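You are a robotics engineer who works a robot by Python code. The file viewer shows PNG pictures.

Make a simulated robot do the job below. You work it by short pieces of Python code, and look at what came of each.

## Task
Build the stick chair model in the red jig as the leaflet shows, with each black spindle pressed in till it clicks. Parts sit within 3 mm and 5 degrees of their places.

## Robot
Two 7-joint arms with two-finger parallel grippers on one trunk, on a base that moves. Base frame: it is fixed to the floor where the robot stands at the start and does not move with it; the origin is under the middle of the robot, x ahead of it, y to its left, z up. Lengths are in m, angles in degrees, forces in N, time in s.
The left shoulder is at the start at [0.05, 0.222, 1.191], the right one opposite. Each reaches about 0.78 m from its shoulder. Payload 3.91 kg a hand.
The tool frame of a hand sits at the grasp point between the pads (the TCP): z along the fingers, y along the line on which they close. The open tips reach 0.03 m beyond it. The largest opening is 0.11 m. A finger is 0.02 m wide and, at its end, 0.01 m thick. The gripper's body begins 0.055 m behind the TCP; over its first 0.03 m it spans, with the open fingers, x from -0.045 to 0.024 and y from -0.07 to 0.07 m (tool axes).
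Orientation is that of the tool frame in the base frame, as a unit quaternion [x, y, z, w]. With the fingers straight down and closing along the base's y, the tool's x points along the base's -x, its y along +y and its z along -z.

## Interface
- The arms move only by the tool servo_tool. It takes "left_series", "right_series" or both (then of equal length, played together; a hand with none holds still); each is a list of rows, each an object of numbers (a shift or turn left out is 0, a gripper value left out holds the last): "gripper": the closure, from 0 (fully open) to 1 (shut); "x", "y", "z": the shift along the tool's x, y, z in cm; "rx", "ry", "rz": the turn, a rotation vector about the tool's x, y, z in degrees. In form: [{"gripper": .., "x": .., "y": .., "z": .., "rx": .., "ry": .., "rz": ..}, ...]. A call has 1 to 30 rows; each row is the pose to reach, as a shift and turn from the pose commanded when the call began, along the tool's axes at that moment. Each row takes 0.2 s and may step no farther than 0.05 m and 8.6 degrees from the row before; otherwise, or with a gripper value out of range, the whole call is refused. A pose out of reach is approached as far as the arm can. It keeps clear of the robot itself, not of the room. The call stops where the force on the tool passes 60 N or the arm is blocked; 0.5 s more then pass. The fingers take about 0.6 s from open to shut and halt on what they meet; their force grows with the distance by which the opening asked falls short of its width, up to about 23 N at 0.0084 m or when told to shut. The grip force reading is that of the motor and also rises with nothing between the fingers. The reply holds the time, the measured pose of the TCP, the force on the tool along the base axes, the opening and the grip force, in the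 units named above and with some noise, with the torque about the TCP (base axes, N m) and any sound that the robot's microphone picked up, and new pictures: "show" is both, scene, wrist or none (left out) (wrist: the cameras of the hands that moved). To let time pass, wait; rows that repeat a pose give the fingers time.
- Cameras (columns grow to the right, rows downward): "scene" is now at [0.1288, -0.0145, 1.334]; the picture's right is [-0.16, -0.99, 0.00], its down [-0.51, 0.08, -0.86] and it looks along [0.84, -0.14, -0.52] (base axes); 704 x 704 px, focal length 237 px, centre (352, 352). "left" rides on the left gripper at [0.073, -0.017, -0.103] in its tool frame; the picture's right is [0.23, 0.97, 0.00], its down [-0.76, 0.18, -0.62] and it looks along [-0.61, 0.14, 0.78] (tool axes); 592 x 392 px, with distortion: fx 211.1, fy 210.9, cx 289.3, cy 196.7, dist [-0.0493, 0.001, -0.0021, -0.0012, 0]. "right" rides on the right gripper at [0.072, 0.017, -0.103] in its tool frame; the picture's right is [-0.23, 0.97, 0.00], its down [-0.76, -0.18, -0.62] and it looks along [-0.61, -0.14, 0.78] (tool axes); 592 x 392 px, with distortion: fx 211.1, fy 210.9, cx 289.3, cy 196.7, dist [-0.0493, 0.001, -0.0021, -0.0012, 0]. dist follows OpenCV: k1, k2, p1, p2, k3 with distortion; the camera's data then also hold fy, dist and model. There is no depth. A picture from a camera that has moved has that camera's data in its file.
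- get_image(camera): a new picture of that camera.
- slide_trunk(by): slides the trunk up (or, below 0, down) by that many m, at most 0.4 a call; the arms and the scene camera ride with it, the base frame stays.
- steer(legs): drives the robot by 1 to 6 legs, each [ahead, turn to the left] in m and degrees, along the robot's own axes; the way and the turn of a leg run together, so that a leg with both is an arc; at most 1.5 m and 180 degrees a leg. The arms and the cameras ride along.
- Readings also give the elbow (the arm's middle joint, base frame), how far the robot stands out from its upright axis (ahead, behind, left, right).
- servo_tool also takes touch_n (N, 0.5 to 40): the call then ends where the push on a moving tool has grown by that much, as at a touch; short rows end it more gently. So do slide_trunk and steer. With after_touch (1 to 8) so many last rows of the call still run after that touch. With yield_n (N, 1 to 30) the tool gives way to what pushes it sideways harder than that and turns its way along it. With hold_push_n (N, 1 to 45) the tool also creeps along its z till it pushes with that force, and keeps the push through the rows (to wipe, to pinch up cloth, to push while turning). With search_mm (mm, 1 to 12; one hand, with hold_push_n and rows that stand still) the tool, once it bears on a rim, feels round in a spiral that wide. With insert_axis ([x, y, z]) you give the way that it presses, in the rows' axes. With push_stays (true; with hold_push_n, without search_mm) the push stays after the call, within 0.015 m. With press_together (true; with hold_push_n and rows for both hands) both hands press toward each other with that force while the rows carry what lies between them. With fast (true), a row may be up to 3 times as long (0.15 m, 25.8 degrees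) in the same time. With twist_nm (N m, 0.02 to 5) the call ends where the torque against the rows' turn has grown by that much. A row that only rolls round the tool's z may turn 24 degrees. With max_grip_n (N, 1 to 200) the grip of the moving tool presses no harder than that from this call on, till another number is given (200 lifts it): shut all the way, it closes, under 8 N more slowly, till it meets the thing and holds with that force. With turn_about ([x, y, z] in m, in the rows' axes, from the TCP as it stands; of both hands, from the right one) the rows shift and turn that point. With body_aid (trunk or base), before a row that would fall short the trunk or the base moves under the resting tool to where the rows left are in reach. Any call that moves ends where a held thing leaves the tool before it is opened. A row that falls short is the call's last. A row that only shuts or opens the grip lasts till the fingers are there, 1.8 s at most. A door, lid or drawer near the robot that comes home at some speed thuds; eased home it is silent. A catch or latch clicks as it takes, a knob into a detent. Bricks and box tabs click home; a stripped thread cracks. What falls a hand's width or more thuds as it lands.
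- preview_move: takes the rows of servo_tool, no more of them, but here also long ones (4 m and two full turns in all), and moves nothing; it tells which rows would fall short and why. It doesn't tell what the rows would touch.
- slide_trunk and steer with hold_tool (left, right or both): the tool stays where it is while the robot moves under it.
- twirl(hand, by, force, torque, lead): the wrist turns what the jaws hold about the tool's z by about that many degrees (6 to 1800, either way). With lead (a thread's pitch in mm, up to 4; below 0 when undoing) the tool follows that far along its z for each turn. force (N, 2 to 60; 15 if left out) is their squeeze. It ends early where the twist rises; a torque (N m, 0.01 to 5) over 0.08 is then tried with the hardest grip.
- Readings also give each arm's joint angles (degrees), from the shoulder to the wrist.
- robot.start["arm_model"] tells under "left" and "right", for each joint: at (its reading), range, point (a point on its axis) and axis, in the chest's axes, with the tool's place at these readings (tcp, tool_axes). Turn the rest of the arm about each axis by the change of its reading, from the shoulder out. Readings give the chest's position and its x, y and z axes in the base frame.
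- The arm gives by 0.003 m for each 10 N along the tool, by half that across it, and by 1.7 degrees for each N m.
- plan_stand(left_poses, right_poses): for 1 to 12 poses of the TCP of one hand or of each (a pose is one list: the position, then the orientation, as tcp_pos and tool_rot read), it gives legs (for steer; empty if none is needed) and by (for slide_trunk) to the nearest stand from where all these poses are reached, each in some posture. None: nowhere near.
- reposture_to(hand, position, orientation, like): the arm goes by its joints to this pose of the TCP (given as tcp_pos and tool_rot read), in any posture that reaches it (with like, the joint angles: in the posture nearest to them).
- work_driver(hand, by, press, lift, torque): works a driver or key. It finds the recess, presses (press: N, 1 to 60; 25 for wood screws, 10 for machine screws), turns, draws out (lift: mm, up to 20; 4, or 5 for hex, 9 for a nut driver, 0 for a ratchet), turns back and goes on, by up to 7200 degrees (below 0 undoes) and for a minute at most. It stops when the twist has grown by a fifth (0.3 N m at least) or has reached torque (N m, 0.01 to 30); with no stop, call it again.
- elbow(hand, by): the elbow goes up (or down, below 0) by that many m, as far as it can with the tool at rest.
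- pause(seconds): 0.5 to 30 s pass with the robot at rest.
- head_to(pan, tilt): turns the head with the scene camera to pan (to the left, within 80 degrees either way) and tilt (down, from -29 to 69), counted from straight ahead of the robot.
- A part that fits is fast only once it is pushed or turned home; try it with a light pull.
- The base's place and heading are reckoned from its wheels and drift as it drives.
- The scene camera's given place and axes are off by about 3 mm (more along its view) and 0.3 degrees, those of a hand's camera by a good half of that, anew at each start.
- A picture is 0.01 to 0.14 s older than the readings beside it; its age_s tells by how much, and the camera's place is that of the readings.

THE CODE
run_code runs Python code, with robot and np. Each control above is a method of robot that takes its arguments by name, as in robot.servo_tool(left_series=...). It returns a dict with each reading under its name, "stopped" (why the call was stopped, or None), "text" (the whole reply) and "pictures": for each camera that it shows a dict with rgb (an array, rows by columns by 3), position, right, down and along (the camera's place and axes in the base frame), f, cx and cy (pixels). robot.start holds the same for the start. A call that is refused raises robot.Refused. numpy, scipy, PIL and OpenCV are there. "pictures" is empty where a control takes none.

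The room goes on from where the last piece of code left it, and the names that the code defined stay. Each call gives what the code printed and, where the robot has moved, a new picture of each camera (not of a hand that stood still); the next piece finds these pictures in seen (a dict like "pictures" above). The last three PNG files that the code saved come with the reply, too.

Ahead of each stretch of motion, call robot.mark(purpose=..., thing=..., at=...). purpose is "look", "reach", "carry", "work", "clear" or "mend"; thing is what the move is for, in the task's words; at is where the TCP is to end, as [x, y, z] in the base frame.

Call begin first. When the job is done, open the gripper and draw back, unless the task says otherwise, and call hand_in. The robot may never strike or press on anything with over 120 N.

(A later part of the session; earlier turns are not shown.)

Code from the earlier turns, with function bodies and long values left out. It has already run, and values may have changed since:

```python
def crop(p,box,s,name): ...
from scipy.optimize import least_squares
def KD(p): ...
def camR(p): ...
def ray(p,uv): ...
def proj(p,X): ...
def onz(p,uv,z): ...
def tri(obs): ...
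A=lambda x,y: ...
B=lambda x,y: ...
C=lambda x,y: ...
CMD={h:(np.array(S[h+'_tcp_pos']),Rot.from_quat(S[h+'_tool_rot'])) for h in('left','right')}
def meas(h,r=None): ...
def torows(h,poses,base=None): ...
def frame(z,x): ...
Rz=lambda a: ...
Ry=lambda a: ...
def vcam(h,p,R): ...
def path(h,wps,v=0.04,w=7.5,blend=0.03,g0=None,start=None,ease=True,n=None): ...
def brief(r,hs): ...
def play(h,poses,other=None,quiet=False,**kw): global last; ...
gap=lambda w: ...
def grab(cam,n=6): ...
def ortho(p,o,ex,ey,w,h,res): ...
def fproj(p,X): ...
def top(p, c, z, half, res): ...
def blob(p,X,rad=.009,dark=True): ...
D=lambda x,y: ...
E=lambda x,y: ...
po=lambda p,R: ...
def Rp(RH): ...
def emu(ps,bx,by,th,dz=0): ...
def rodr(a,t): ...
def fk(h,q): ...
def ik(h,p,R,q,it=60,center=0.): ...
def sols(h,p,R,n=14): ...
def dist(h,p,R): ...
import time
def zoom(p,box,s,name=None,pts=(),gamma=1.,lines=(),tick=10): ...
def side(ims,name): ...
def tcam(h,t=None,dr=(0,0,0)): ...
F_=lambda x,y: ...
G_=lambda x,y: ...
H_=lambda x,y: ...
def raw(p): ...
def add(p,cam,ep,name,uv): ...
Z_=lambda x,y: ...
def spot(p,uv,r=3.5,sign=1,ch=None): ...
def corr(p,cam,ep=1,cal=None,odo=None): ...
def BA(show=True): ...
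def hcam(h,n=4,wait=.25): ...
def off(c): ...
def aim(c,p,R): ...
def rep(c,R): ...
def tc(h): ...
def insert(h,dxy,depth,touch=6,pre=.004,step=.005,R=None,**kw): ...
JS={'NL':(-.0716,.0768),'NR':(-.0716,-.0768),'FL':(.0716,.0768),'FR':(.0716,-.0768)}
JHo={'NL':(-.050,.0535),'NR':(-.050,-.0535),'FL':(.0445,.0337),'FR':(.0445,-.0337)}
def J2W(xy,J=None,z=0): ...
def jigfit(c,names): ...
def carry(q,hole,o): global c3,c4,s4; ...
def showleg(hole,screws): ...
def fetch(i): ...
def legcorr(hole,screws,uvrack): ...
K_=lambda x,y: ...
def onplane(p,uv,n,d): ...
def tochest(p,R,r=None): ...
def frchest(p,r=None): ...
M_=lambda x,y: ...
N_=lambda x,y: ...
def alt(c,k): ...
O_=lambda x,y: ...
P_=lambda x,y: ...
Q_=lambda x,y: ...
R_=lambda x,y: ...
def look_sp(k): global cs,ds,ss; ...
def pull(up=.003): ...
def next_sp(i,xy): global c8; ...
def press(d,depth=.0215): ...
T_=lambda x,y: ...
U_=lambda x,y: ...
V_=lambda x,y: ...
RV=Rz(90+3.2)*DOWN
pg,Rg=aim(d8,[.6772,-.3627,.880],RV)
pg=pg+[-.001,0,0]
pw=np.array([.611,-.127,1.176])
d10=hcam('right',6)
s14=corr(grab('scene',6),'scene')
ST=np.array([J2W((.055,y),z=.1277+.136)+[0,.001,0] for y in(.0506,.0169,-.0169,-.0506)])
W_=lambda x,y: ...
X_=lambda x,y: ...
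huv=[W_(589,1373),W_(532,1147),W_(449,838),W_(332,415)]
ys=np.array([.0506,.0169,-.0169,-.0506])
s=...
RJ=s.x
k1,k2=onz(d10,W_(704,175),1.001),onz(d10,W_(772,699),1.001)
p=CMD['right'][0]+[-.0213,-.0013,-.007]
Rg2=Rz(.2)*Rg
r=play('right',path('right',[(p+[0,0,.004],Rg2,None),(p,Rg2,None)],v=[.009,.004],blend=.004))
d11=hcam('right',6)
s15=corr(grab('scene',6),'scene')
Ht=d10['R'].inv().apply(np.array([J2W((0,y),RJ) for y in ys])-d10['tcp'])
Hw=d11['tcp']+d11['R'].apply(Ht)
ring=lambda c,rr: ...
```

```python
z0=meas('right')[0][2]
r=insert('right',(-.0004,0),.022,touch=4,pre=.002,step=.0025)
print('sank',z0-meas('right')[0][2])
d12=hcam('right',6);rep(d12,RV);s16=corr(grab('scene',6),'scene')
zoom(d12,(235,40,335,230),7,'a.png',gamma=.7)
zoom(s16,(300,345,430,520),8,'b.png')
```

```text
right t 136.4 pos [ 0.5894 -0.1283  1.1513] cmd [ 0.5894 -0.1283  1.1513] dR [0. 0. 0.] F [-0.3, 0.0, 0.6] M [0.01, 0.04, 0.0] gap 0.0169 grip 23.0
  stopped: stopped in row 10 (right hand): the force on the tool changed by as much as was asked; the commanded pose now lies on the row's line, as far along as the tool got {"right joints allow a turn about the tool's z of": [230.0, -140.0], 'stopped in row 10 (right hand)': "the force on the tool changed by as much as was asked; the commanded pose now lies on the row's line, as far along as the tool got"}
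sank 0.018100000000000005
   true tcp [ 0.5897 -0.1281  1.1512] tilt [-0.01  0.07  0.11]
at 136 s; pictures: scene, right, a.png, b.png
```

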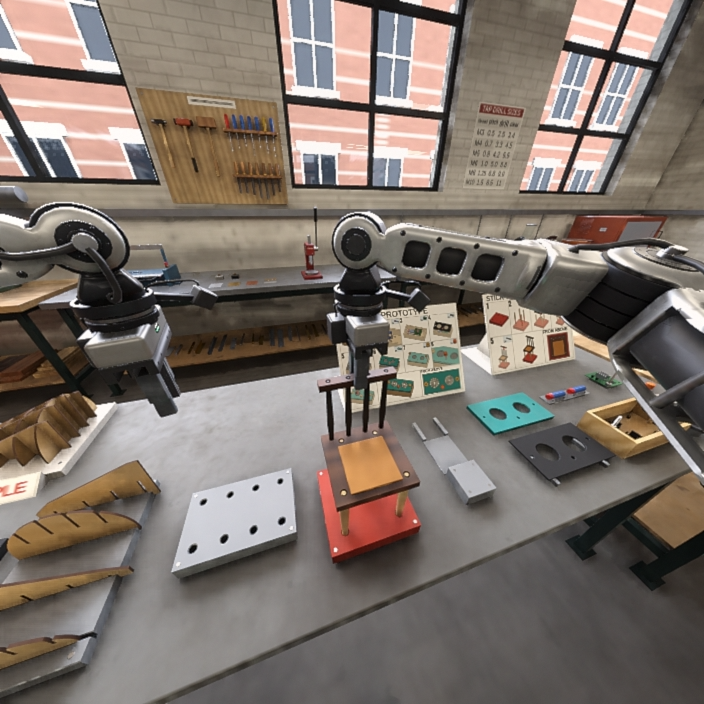

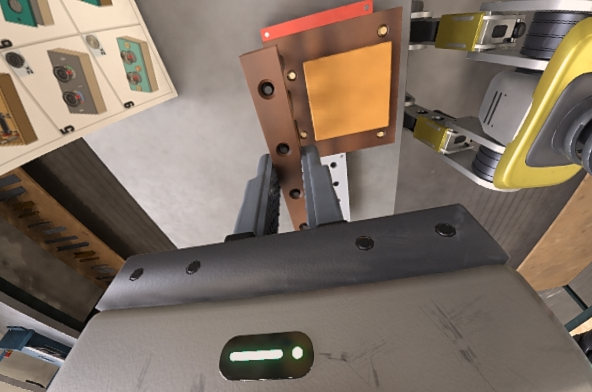

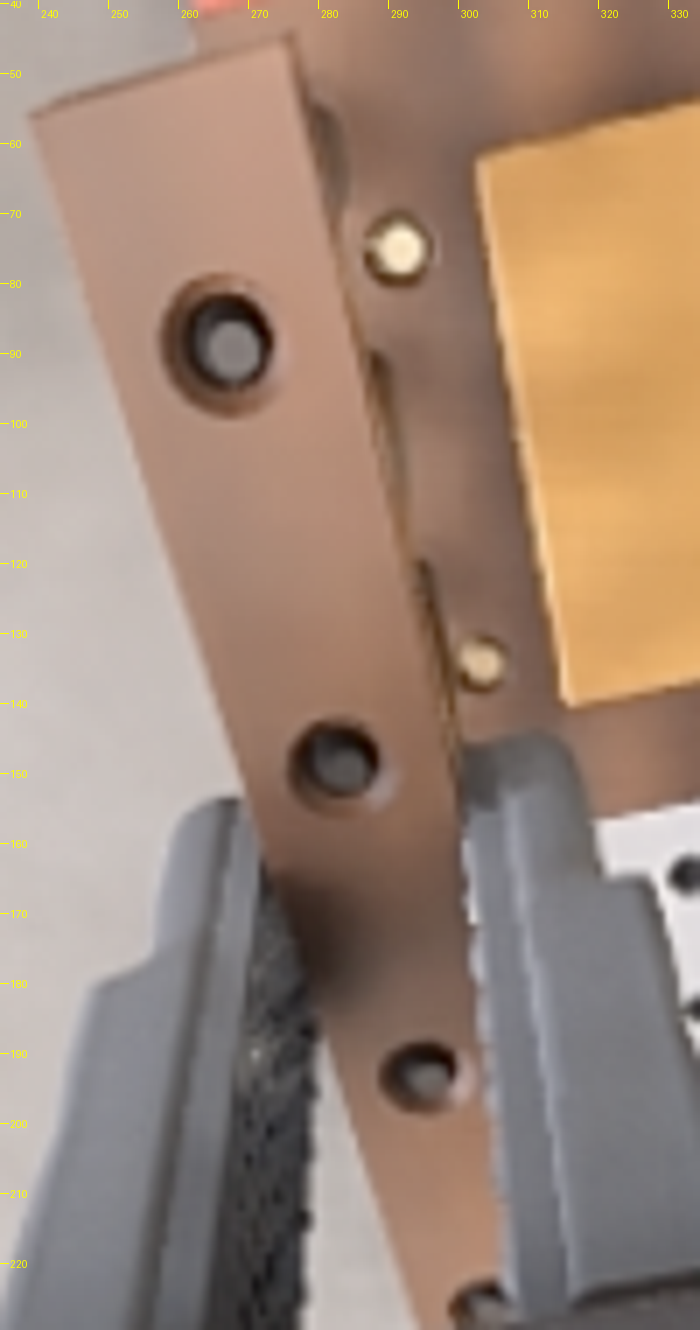

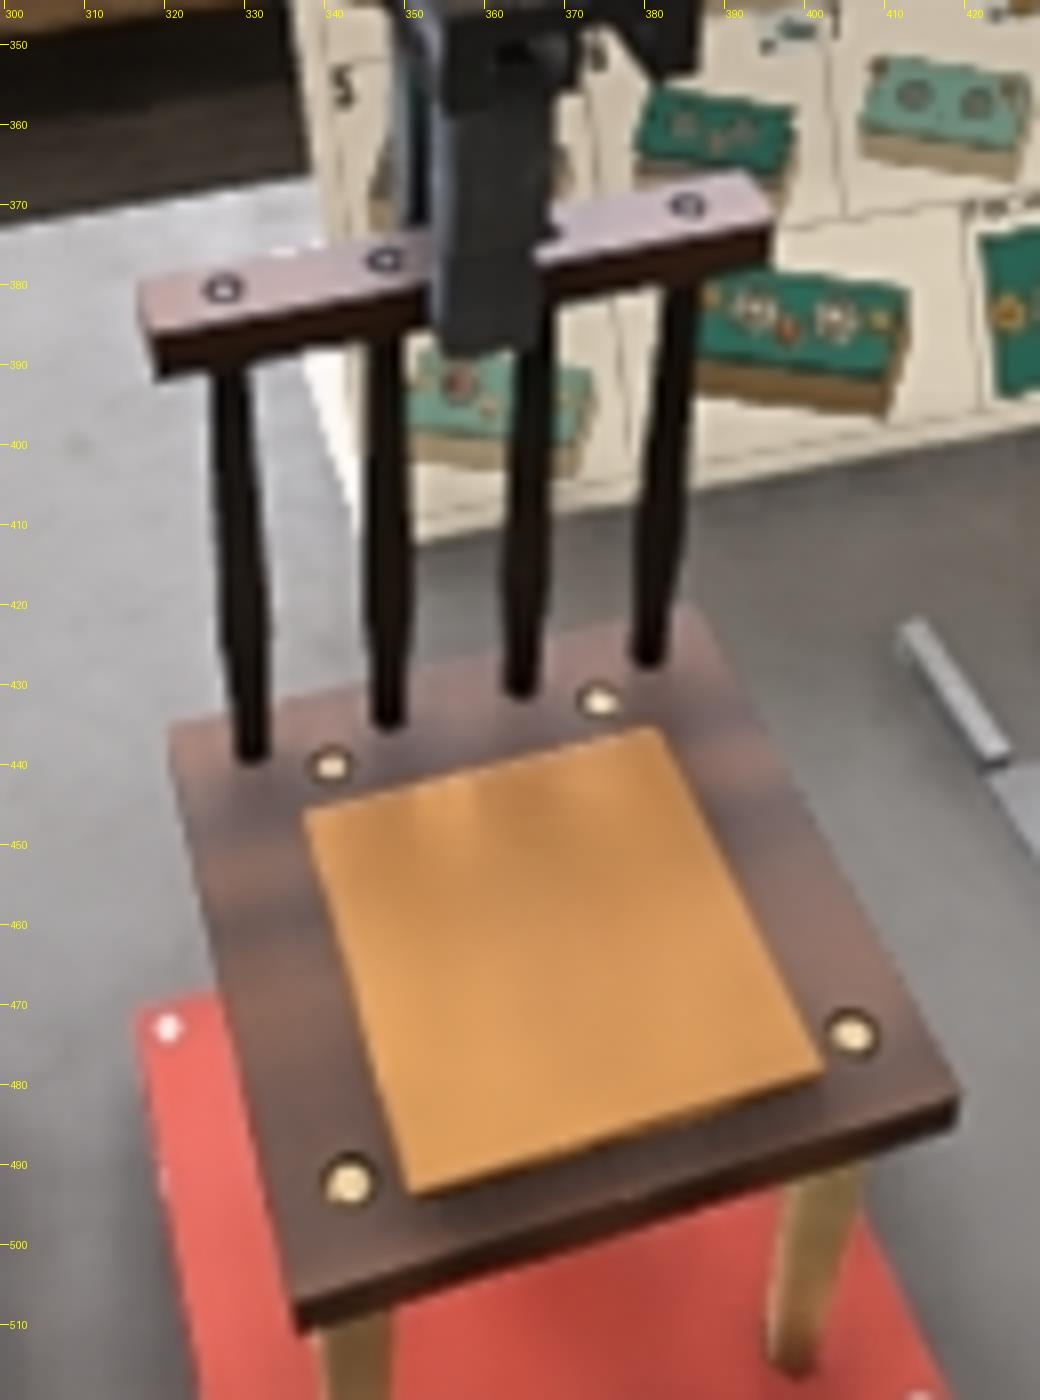

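```python
p,R=CMD['right'];end=np.array([.54,-.30,1.22])
robot.mark(purpose='clear',thing='top rail',at=end.tolist())
ps=[(p,R,gap(.04))]+path('right',[(p+[0,0,.065],R,gap(.05)),(end,R,gap(.08))],v=[.02,.035],blend=.025,g0=gap(.04))
play('right',ps[:1],quiet=True);r=play('right',ps[1:])
time.sleep(1)
s17=corr(grab('scene',8),'scene')
zoom(s17,(290,350,450,570),6,'a.png')
zoom(s17,(475,280,585,380),12,'b.png')
for n in('NL','NR','FL'):
    X=J2W(JS[n]);print('screw',n,(onz(s17,spot(s17,fproj(s17,X)[0],3.5,1,[0,1,1]),X[2])-X)[:2]*1000)
for n,x in JHo.items():
    X=J2W(x,z=.1268);print('leg',n,(onz(s17,spot(s17,fproj(s17,X)[0],3.2,1),X[2])-X)[:2]*1000)
for y in ys:
    X=J2W((.055,y),z=.2645);print('rail hole',(onz(s17,spot(s17,fproj(s17,X)[0],2.8,-1),X[2])-X)[:2]*1000)
```

```text
right t 139.3 pos [ 0.5397 -0.2993  1.2204] cmd [ 0.54 -0.3   1.22] dR [ 0.16  0.17 -0.16] F [0.1, 0.2, 0.2] M [0.01, -0.04, -0.05] gap 0.0799 grip 0.0
  stopped: None {"right joints allow a turn about the tool's z of": [220.0, -130.0]}
screw NL [-0.428   0.3481]
screw NR [-0.0146  0.5014]
screw FL [-0.3572  0.9918]
leg NL [0.3256 1.1664]
leg NR [0.2666 0.8374]
leg FL [0.3995 1.2075]
leg FR [0.6367 1.0386]
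rail hole [0.9926 0.5339]
rail hole [1.5272 0.5617]
rail hole [1.7624 0.5558]
rail hole [1.8716 0.6209]
at 139 s; pictures: scene, right, a.png, b.png
```

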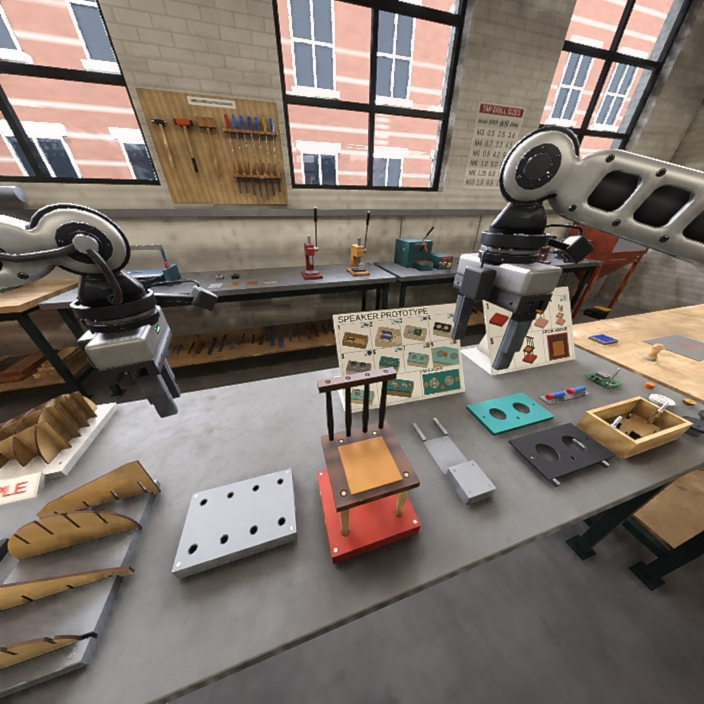

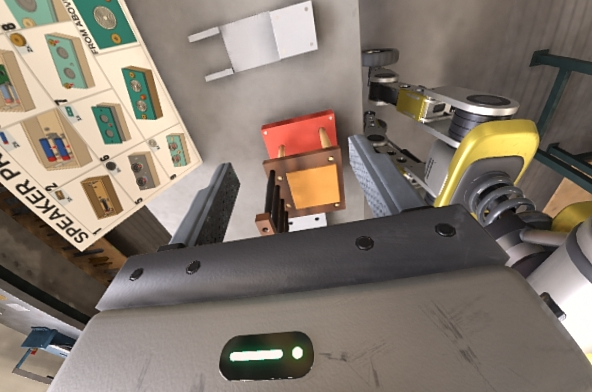

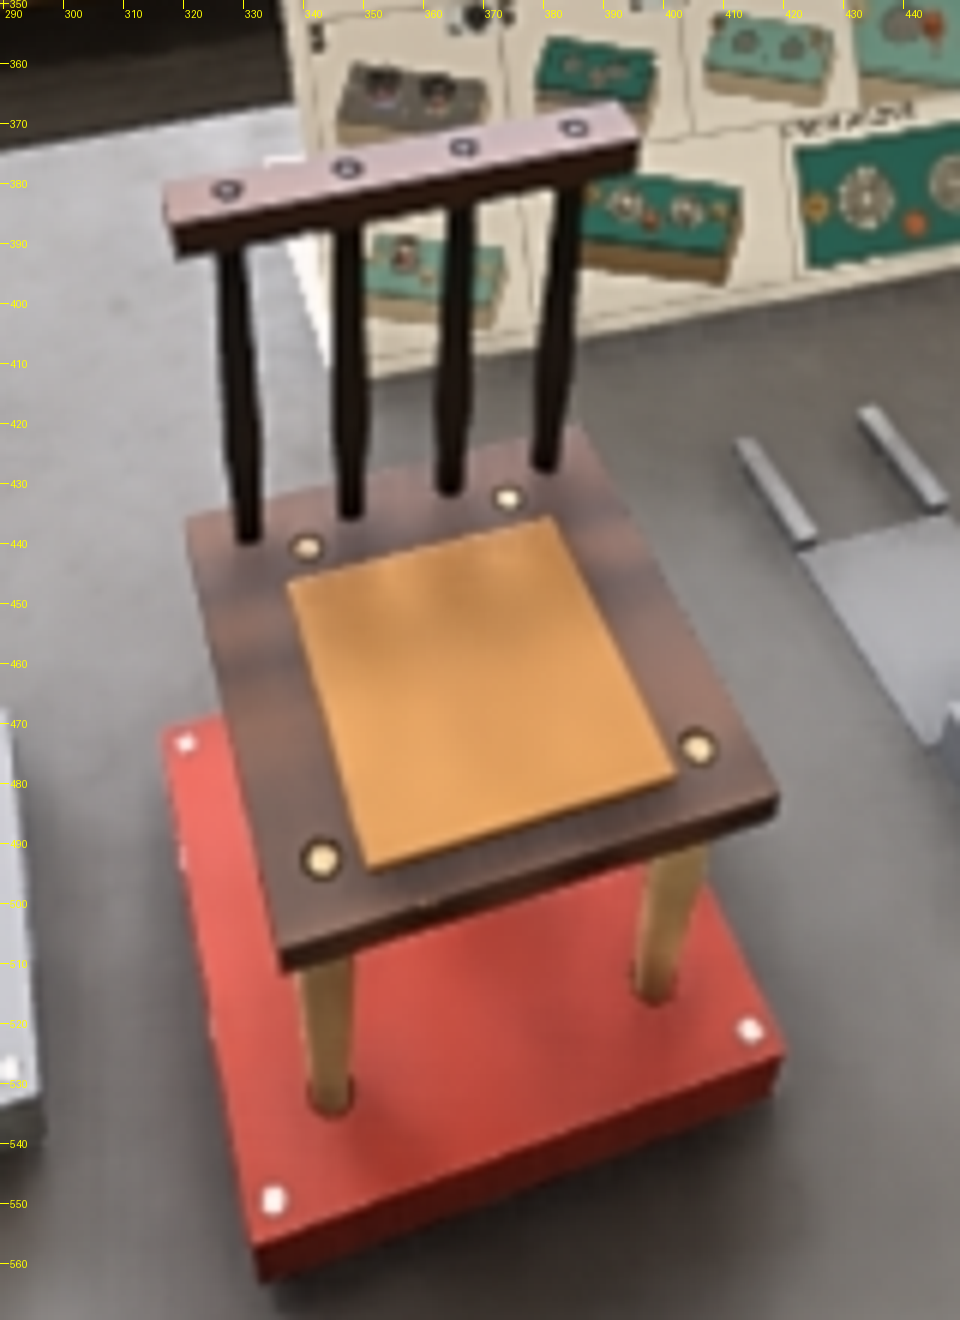

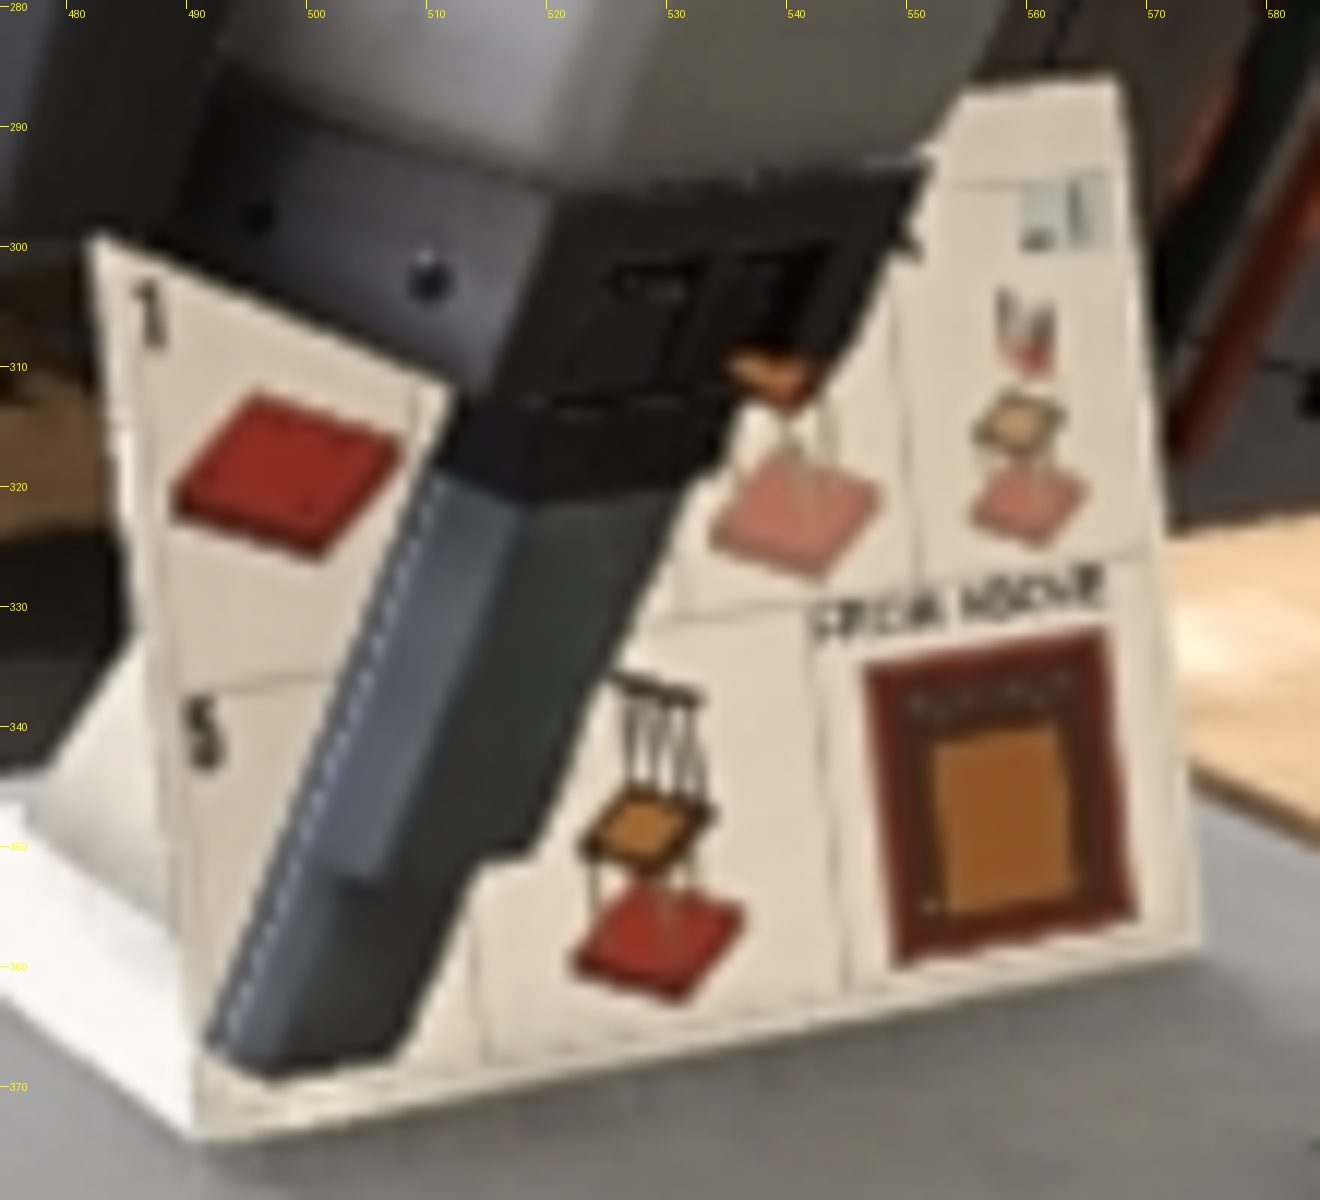

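Request:
hand_in()

```text
Handed in.
```

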